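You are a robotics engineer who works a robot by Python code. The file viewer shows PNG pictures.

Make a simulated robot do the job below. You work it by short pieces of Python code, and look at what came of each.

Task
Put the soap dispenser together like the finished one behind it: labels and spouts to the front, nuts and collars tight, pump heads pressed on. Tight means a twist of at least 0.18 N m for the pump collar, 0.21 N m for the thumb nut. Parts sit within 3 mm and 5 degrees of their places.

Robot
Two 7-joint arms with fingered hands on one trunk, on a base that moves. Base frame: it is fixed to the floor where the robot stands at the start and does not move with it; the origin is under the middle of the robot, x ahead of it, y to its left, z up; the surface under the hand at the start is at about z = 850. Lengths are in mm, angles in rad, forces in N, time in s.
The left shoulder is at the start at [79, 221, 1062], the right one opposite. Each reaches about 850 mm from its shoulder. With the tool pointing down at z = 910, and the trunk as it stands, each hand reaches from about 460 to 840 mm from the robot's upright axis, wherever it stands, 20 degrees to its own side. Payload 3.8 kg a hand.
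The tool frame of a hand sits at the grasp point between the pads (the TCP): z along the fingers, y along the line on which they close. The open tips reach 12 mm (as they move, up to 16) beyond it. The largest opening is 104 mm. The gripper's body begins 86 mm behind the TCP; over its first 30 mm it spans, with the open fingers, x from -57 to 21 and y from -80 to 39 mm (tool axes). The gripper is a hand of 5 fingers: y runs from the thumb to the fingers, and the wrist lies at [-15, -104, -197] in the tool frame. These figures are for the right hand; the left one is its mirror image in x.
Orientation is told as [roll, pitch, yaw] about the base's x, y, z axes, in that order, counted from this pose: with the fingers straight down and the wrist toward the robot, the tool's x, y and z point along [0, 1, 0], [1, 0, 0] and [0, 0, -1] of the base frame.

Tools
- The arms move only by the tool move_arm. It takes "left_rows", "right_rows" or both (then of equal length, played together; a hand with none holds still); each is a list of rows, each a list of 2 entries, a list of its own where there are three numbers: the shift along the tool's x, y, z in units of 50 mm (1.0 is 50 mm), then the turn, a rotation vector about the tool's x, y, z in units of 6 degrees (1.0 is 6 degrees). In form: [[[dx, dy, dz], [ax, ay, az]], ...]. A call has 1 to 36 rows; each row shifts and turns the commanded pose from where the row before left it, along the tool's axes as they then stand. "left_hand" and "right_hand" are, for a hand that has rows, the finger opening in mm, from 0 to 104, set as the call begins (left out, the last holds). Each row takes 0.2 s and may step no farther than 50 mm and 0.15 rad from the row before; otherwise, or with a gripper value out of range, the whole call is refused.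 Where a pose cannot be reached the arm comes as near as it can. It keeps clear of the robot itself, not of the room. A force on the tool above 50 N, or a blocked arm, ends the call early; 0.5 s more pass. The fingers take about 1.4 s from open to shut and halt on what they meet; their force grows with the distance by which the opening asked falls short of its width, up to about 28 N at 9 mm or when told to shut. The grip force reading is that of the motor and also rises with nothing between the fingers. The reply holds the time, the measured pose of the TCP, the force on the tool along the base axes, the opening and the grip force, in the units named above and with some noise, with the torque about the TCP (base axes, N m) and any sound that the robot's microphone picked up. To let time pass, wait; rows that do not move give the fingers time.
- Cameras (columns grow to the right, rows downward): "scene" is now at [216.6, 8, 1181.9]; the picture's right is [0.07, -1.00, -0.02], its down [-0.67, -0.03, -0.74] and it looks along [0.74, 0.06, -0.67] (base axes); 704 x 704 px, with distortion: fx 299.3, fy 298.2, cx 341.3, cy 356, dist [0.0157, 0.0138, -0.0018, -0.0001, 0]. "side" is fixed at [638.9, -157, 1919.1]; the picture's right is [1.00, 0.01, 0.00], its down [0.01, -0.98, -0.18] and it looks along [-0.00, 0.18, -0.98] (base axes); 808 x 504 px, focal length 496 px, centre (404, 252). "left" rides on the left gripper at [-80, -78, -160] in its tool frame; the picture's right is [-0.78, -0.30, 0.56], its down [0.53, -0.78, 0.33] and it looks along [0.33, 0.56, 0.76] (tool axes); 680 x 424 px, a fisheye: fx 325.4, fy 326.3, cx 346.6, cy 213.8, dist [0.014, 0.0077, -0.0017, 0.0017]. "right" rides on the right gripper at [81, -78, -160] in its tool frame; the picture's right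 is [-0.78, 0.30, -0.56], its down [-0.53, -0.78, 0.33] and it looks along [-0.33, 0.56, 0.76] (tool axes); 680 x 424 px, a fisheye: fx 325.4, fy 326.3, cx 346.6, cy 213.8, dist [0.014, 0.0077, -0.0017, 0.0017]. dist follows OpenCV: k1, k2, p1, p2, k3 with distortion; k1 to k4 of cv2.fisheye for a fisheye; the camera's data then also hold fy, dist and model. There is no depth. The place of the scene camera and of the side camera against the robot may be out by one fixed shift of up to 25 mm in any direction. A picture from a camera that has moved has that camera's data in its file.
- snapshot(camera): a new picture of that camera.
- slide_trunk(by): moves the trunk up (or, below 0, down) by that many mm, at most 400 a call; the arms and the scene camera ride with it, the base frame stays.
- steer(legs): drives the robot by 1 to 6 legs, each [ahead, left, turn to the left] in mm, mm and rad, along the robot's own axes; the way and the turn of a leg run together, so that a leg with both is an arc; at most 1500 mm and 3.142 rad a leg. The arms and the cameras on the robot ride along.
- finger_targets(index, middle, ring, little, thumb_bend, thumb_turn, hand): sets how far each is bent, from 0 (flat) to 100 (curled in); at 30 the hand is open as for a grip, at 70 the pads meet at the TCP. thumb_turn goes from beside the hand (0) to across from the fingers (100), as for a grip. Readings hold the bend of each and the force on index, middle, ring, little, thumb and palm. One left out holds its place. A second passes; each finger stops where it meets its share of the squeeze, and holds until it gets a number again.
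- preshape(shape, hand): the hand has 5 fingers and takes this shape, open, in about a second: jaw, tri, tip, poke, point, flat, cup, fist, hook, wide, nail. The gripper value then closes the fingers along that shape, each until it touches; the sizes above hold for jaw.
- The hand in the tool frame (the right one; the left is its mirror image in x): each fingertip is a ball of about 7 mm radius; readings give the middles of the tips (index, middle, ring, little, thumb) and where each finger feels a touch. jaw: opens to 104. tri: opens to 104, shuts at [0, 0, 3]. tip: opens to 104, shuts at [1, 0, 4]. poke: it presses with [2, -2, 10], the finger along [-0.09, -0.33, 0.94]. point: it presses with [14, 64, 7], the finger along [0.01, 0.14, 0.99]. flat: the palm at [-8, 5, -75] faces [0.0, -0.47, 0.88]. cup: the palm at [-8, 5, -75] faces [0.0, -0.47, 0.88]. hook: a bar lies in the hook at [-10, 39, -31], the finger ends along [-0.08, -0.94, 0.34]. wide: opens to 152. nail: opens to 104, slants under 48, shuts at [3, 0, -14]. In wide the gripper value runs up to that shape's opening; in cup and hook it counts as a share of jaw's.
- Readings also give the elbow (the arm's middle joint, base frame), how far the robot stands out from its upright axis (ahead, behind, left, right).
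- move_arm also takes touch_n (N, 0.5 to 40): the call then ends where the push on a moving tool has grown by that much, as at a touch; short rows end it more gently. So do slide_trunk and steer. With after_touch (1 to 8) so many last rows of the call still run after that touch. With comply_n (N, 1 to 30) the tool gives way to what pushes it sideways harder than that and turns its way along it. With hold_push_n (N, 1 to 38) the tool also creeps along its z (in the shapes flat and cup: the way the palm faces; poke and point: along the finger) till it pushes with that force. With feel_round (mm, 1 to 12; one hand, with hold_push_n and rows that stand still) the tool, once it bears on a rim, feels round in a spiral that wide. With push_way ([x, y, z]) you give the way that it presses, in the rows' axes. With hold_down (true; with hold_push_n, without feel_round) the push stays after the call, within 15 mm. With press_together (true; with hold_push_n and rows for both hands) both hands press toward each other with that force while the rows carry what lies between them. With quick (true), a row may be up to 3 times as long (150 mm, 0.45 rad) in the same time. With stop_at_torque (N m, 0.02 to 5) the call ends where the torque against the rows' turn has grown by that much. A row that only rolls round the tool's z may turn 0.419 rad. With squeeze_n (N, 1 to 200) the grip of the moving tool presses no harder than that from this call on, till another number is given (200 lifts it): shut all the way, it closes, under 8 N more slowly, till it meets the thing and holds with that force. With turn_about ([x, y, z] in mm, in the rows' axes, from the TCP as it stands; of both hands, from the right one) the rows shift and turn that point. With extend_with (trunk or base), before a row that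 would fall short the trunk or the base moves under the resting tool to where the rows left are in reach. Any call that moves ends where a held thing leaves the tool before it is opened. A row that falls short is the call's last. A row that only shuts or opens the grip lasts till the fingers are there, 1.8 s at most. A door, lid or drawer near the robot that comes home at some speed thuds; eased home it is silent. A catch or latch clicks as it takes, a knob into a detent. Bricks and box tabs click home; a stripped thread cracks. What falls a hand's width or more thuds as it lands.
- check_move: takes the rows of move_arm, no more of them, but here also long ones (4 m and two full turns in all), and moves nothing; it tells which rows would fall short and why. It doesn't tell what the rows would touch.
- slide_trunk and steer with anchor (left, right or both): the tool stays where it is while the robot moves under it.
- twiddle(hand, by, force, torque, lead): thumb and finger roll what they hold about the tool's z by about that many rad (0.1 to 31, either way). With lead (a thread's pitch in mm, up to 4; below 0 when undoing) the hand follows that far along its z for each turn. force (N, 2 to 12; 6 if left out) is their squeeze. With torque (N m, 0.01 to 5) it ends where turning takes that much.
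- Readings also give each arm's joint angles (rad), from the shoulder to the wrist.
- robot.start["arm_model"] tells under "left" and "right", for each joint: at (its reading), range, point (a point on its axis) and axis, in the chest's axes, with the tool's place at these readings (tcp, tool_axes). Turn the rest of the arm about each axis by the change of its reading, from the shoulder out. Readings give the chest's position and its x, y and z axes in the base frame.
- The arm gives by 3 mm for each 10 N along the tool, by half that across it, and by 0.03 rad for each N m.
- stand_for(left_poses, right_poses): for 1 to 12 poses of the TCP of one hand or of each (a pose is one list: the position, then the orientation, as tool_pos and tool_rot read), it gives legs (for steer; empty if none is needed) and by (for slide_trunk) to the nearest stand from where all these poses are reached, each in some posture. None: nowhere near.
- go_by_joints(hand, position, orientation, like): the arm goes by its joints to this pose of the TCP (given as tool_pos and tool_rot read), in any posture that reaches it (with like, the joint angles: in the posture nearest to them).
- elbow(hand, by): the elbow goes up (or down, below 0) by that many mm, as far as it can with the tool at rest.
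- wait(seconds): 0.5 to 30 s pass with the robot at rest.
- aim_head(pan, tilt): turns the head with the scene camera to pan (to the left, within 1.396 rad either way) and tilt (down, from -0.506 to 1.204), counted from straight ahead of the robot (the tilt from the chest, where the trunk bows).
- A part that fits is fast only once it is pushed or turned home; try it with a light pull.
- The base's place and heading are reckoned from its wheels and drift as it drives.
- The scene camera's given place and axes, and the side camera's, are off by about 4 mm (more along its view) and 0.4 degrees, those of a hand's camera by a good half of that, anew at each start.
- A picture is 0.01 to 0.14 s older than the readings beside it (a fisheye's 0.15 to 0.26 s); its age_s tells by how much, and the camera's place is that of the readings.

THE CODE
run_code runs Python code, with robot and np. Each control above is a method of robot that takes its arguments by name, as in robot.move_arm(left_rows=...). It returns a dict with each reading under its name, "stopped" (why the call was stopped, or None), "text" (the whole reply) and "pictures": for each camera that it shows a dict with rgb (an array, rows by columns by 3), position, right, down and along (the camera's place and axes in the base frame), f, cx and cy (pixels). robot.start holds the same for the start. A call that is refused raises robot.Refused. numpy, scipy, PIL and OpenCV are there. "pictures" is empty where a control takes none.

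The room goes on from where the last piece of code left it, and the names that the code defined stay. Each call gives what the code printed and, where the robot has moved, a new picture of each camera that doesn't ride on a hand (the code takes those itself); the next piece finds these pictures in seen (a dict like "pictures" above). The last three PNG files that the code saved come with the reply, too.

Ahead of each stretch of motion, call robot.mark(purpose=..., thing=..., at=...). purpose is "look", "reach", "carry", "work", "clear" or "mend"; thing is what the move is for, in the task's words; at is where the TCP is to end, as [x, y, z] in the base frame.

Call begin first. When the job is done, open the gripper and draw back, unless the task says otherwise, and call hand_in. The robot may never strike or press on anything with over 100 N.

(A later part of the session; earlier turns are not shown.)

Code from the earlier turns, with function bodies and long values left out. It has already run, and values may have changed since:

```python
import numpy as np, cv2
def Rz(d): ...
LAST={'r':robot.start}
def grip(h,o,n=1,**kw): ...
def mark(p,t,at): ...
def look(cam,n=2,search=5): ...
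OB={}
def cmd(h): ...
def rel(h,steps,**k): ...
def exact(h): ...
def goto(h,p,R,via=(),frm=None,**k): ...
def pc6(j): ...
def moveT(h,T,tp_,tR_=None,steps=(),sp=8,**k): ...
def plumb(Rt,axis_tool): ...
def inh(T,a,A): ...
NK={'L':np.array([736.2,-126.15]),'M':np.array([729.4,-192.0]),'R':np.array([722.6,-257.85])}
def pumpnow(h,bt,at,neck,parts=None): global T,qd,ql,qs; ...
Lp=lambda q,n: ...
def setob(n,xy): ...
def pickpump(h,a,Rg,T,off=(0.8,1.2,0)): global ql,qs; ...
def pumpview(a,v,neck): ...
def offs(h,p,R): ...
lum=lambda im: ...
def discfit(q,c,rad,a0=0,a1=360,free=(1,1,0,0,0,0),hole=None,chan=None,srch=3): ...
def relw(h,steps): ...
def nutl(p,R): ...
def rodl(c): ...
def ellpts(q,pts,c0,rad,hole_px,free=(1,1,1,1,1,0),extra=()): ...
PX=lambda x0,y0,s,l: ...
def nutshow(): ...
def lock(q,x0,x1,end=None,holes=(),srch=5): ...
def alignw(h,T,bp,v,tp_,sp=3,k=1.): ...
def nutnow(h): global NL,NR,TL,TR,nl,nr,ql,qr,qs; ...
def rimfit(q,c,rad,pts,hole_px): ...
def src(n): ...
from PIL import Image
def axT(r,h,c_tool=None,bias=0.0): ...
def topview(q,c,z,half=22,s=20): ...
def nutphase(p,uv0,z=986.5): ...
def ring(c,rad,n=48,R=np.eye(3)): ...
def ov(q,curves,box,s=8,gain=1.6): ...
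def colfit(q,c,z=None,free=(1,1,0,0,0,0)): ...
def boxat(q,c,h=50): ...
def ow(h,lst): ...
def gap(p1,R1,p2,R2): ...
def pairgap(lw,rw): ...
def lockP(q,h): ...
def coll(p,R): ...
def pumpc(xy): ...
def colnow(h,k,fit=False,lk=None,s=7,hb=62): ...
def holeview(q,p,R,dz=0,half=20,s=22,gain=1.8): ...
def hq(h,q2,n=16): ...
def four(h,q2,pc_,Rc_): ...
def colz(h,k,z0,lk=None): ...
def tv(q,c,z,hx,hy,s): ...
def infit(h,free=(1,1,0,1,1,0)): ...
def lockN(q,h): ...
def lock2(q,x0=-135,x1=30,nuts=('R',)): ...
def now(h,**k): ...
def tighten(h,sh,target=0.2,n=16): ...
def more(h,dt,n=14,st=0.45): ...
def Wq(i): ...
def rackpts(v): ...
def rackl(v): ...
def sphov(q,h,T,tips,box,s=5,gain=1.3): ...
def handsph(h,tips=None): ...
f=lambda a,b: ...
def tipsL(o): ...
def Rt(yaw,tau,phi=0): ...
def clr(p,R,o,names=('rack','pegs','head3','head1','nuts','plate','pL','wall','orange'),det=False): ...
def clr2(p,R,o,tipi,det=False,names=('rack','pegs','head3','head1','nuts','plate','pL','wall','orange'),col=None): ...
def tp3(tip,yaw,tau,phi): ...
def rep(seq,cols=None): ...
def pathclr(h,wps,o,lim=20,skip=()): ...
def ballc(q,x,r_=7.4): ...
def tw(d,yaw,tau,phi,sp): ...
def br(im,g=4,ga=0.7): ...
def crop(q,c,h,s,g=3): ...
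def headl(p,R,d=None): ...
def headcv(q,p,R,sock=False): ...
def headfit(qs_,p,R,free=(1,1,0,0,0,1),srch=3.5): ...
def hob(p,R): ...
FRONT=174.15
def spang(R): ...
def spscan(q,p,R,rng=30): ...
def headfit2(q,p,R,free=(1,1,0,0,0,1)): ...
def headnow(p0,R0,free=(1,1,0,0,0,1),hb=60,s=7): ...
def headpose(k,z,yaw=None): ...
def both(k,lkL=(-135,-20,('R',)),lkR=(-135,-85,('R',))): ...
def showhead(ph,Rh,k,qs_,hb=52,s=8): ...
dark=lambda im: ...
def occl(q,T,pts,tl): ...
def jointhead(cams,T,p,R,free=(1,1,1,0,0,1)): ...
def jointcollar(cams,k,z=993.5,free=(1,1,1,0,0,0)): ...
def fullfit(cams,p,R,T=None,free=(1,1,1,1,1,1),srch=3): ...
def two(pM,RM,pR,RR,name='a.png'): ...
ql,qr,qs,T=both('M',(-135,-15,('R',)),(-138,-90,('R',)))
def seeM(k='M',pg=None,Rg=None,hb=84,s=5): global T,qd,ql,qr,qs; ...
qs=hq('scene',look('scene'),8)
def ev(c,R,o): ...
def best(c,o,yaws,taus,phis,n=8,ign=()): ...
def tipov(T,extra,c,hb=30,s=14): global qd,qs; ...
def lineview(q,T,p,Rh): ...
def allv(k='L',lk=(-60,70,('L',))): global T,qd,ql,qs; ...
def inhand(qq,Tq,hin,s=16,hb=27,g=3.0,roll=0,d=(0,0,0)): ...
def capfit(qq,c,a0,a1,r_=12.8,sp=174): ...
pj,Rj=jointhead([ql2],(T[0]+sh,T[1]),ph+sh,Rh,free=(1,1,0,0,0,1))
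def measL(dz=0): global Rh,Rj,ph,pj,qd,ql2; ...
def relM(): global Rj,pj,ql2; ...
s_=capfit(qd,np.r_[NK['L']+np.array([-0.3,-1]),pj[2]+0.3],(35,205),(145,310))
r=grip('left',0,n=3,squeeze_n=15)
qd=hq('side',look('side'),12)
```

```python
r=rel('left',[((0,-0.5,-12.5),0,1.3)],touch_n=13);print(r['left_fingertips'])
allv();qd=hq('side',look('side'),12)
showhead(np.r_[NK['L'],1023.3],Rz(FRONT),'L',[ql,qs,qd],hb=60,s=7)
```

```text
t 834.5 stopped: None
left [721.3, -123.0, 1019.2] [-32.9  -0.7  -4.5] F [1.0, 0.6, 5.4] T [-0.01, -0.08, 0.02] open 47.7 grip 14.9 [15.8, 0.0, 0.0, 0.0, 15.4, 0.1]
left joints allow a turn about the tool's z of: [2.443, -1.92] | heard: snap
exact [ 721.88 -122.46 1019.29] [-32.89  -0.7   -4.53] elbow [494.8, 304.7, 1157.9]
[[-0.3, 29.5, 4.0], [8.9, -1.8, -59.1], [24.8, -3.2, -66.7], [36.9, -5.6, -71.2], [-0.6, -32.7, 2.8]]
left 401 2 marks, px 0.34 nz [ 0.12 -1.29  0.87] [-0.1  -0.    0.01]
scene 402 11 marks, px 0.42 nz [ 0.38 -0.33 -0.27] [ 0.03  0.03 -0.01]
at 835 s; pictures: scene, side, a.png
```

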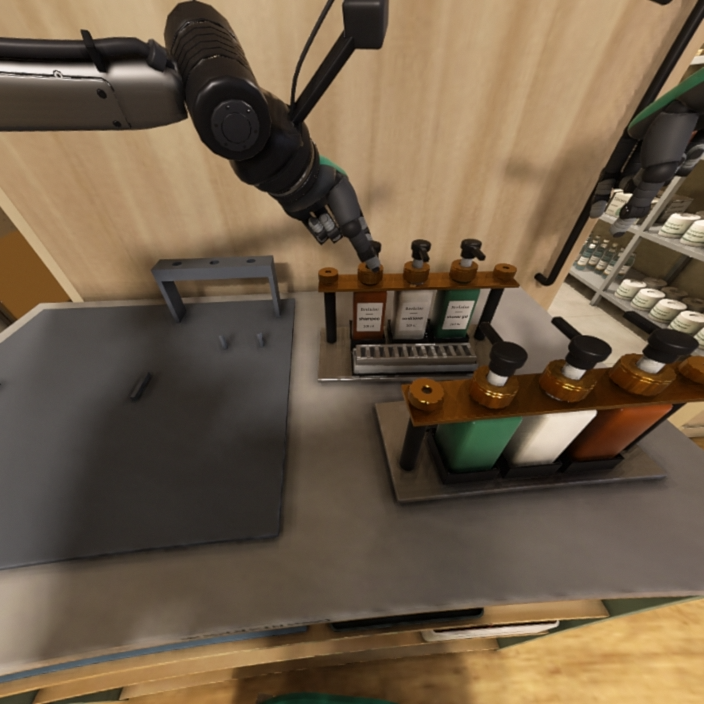

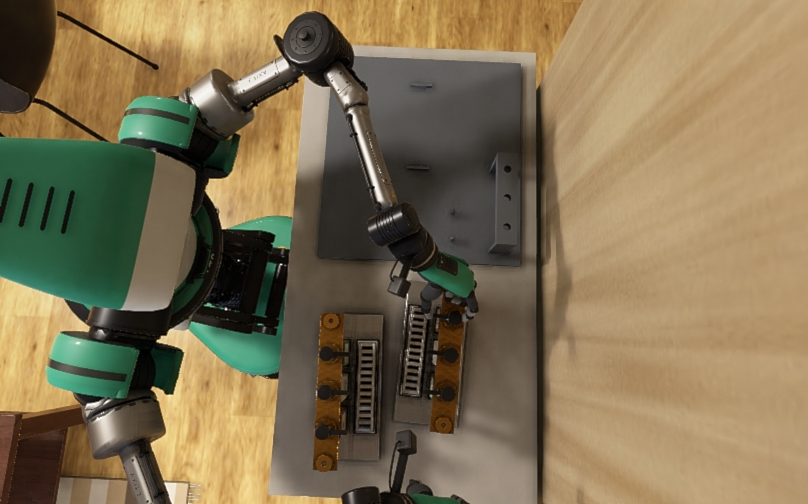

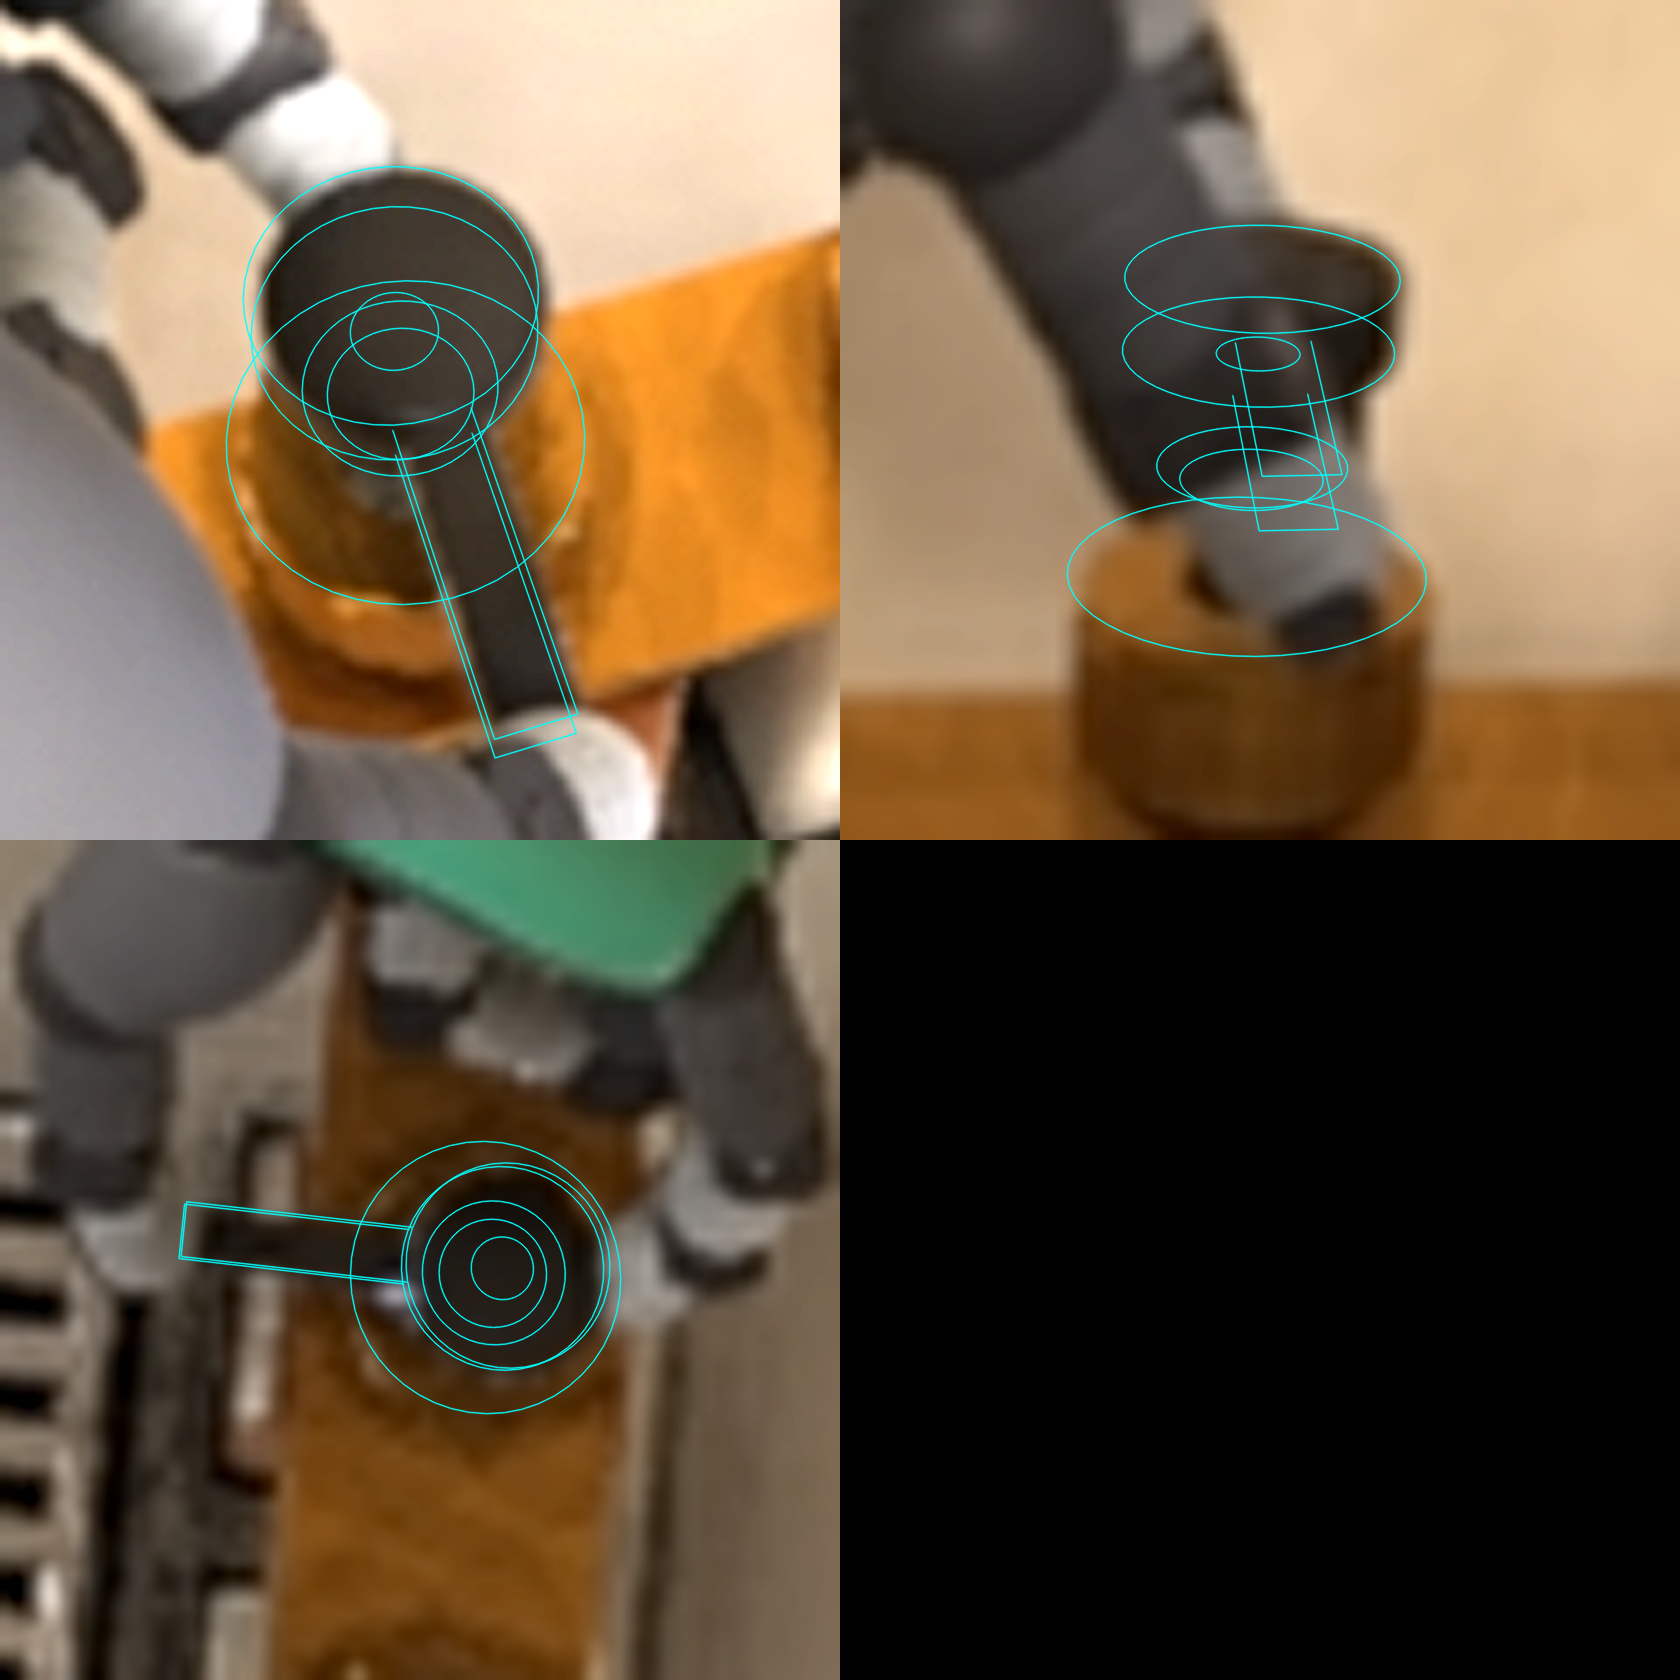

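```python
r=rel('left',[((0,0.3,7),0,1.8)],opening=0,squeeze_n=7,hold=3);print(r['left_fingertips'],r.get('left_mean force'))
allv();qd=hq('side',look('side'),12)
showhead(np.r_[NK['L'],1023.3],Rz(FRONT),'L',[ql,qs,qd],hb=60,s=7)
```

```text
t 836.4 stopped: None
left [722.1, -121.7, 1022.6] [-32.5  -0.2  -4.5] F [-0.8, 0.0, -2.2] T [0.0, 0.03, 0.01] open 48.3 grip 6.9 [7.1, 0.0, 0.0, 0.0, 7.2, 0.1]
left joints allow a turn about the tool's z of: [2.443, -1.92]
exact [ 722.3 -122.3 1022.9] [-32.64  -0.18  -4.57] elbow [495.9, 309.1, 1160.0]
[[0.1, 31.0, 3.2], [8.9, -1.8, -59.1], [24.8, -3.2, -66.7], [36.9, -5.6, -71.2], [0.8, -33.4, 2.9]] [-0.2, 0.21, -2.1]
left 405 2 marks, px 0.36 nz [ 0.55  0.39 -0.29] [ 0.03 -0.03  0.02]
scene 406 11 marks, px 0.48 nz [ 0.66 -0.33 -0.45] [0.02 0.01 0.02]
at 836 s; pictures: scene, side, a.png
```

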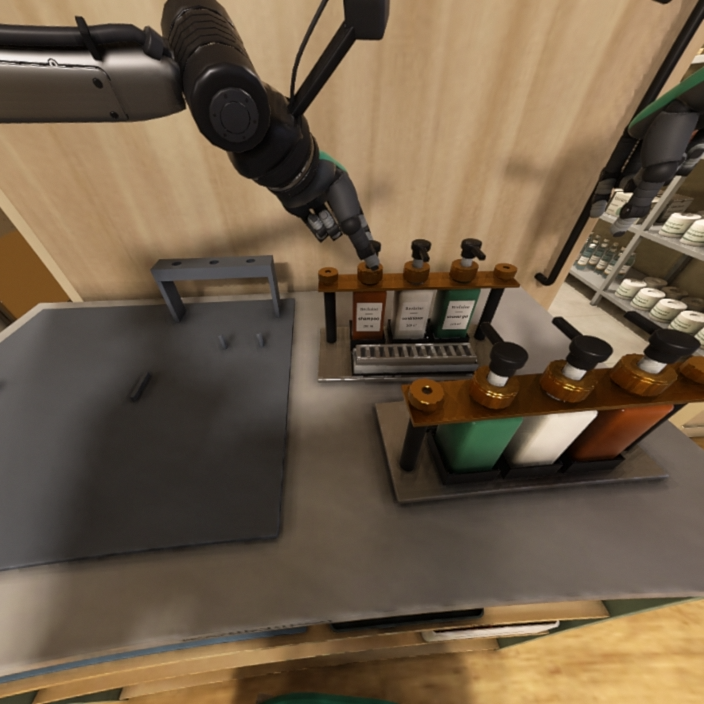

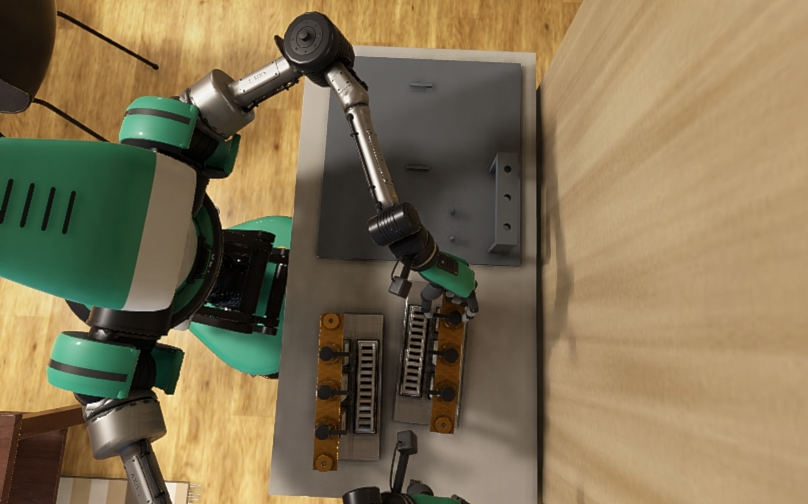

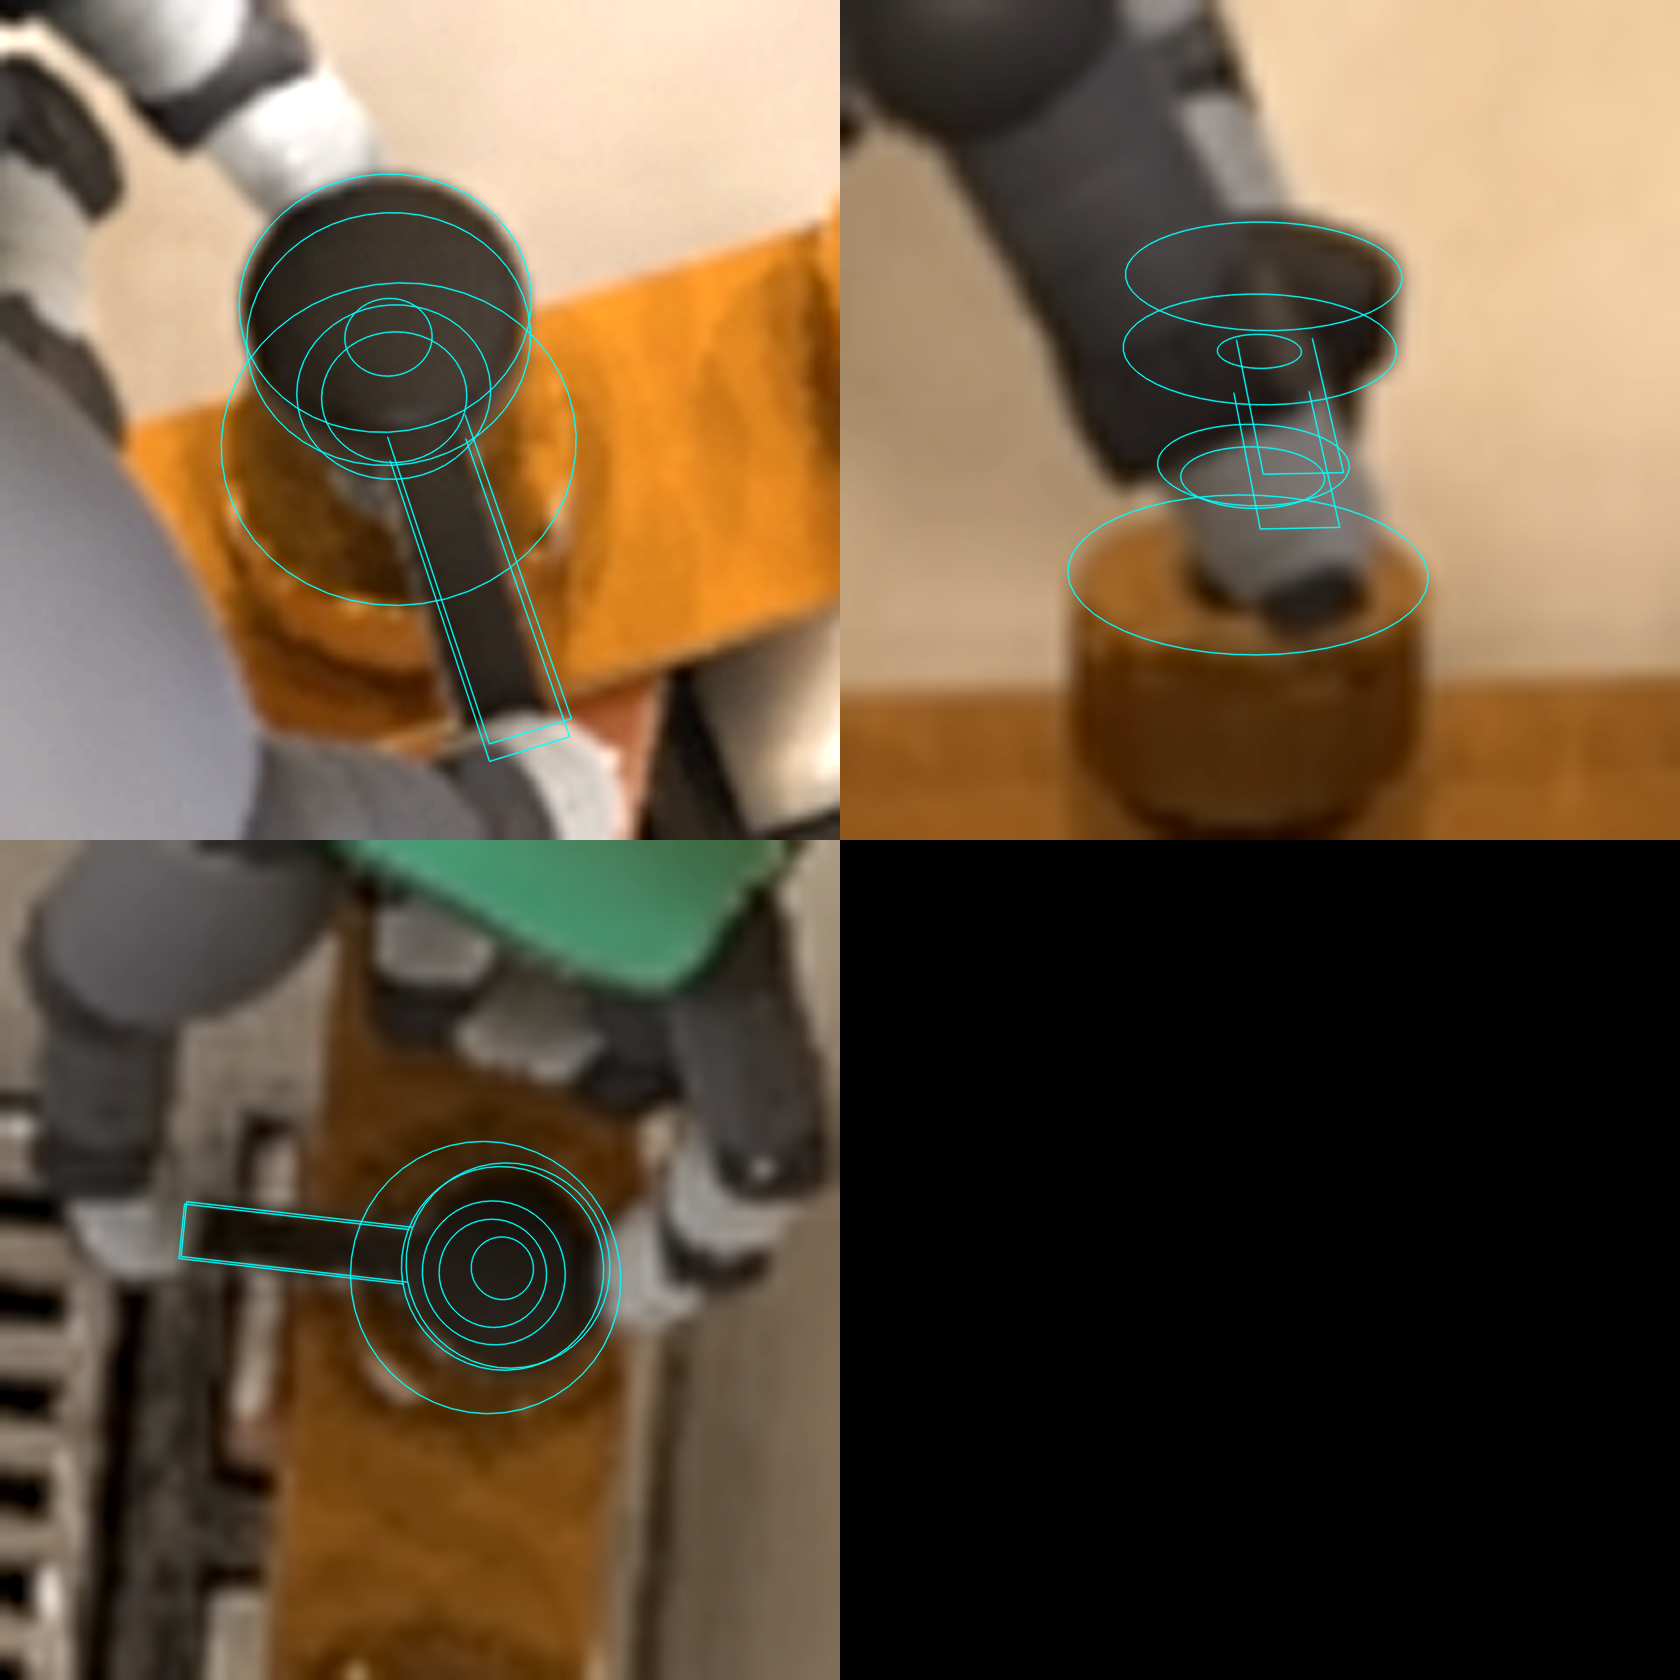

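```python
r=rel('left',[((0,-0.4,-0.8),1.7,0.6)],w=0.015)
mark('clear','pump head',[690,-60,1075])
r=grip('left',66,n=2);print(r['left_fingertips'])
allv();qd=hq('side',look('side'),12)
showhead(np.r_[NK['L'],1023.3],Rz(FRONT),'L',[ql,qs,qd],hb=60,s=7)
```

```text
t 837.7 stopped: None
left [721.7, -121.6, 1022.4] [-32.7  -0.6  -2.8] F [-0.1, -0.6, -2.5] T [-0.03, 0.02, -0.05] open 48.3 grip 7.1 [6.8, 0.0, 0.0, 0.0, 7.0, 0.0]
left joints allow a turn about the tool's z of: [2.443, -1.92]
exact [ 722.51 -121.99 1022.38] [-32.69  -0.55  -2.86] elbow [495.5, 307.6, 1159.2]
t 839.5 stopped: None
left [722.0, -121.6, 1022.9] [-32.7  -0.6  -2.8] F [-0.4, 0.2, -0.4] T [-0.03, 0.0, -0.02] open 70.3 grip 0.1 [0.1, 0.1, 0.0, 0.0, 0.0, 0.0]
left joints allow a turn about the tool's z of: [2.443, -1.92]
[[0.3, 39.9, 4.4], [9.5, -3.9, -48.3], [24.3, -8.3, -56.4], [36.9, -8.6, -62.6], [-0.6, -42.2, 2.9]]
left 409 3 marks, px 0.11 nz [ 0.66 -0.59 -0.01] [ 0.01 -0.02 -0.12]
scene 410 11 marks, px 0.45 nz [ 0.04 -0.37  0.01] [-0.    0.04  0.  ]
at 839 s; pictures: scene, side, a.png
```

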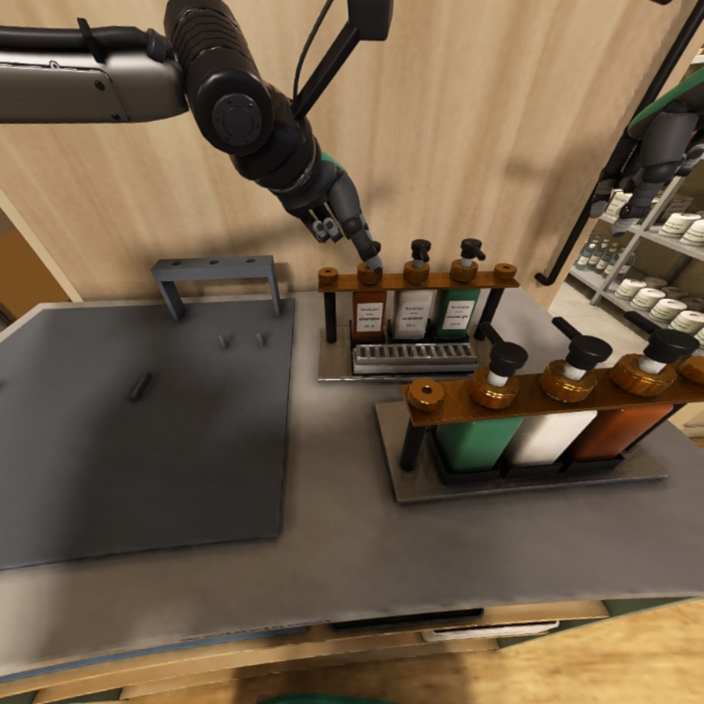

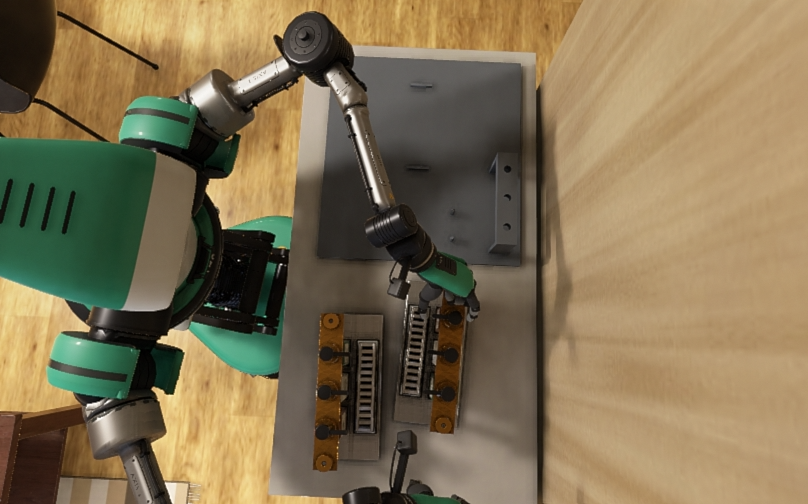

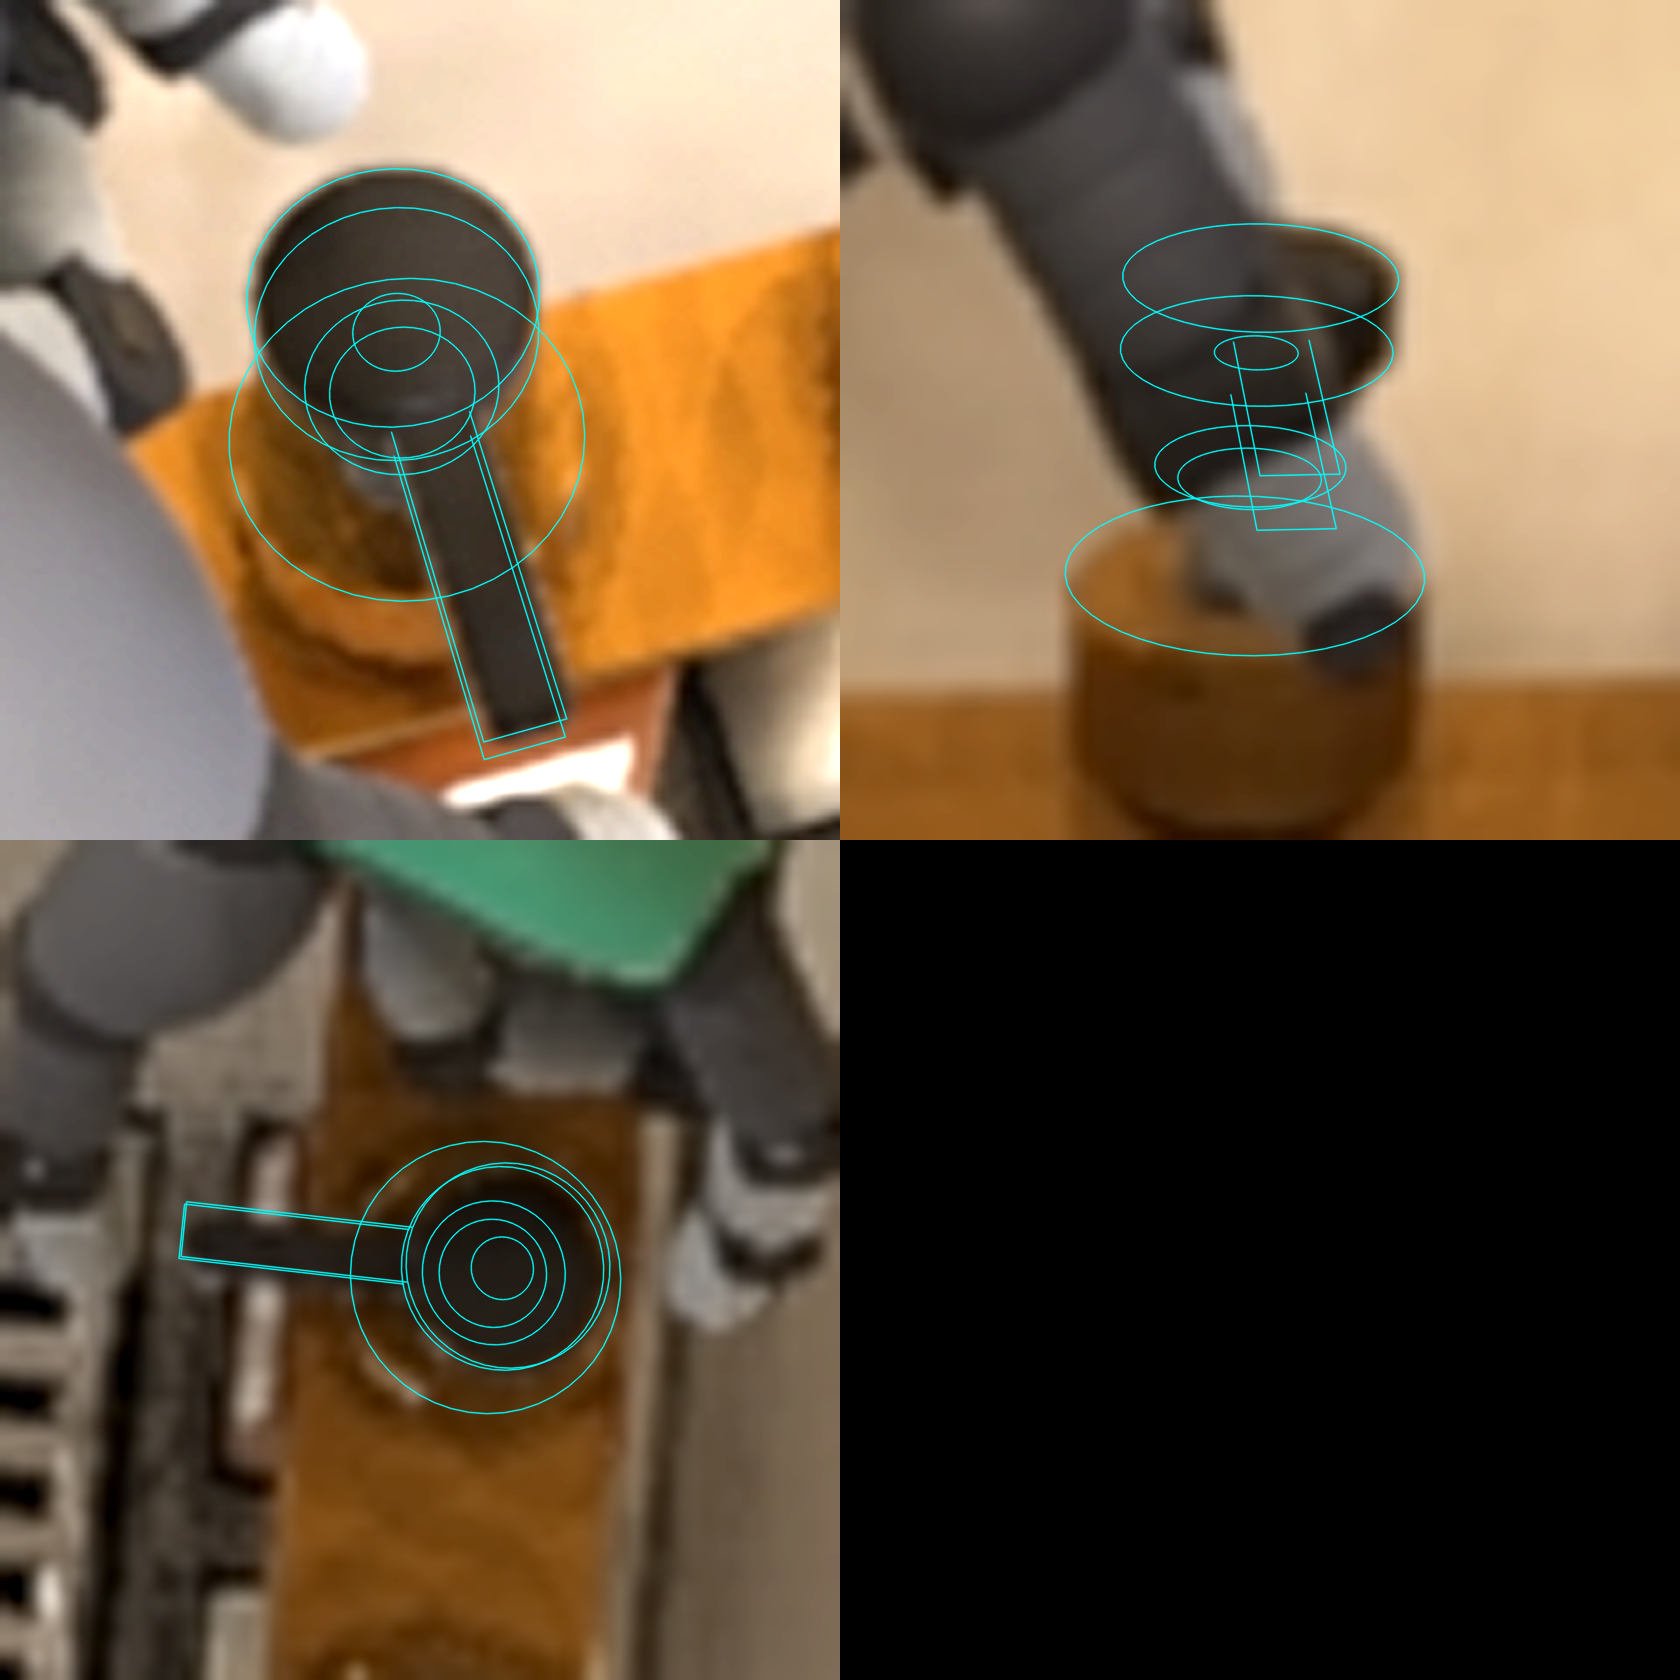

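```python
OB['hL']=hob(np.r_[NK['L'],1023.3],Rz(FRONT))
pe,Re=exact('left')
w=[(pe-40*Re[:,2],Re),((675,-40,1090),Re)]
pathclr('left',ow('left',w),68,lim=15)
mark('clear','pump head',[675,-40,1090])
r=goto('left',w[1][0],Re,via=[w[0]+(16,)])
r=robot.wait(seconds=0.5);LAST['r']=r
allv();qd=hq('side',look('side'),16);qs=hq('scene',look('scene'),16);qr=hq('right',look('right'),6)
cv=sum([headl(np.r_[NK[k],1023.3],Rz(FRONT)) for k in 'LMR'],[])
b=boxat(qs,np.r_[NK['M'],1010],80);A=ov(qs,cv,b,11,1.5)[620:1150];B=ov(qs,[],b,11,1.5)[620:1150]
Image.fromarray(np.vstack([A,B])).save('a.png')
Image.fromarray(np.clip(ql['rgb']*1.4,0,255).astype(np.uint8)).resize((1700,1060),Image.BICUBIC).save('b.png')
b=boxat(qs,[715,-192,940],110);Image.fromarray(ov(qs,[],b,7,1.4)).save('c.png')
```

```text
0 [ 723. -116. 1035.] {'hL': (11.5, 41)}
t 841.3 stopped: None
left [672.3, -41.3, 1086.7] [-32.8  -0.7  -2.9] F [0.3, -0.4, -0.2] T [0.01, 0.02, -0.04] open 70.3 grip 0.0 [0.1, 0.1, 0.0, 0.0, 0.1, 0.1]
left joints allow a turn about the tool's z of: [2.967, -2.443]
exact [ 673.09  -41.23 1087.5 ] [-32.82  -0.69  -2.85] elbow [452.6, 378.6, 1166.8]
left 413 4 marks, px 0.42 nz [-0.38 -0.04  0.97] [-0.    0.   -0.01]
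scene 414 10 marks, px 0.57 nz [-0.34 -0.31 -0.09] [ 0.01 -0.02  0.02]
scene 417 10 marks, px 0.56 nz [-0.32 -0.33 -0.11] [ 0.01 -0.02  0.03]
right 418 4 marks, px 1.69 nz [0.22 0.69 0.68] [ 0.03 -0.01  0.01]
at 842 s; pictures: scene, side, a.png, b.png, c.png
```

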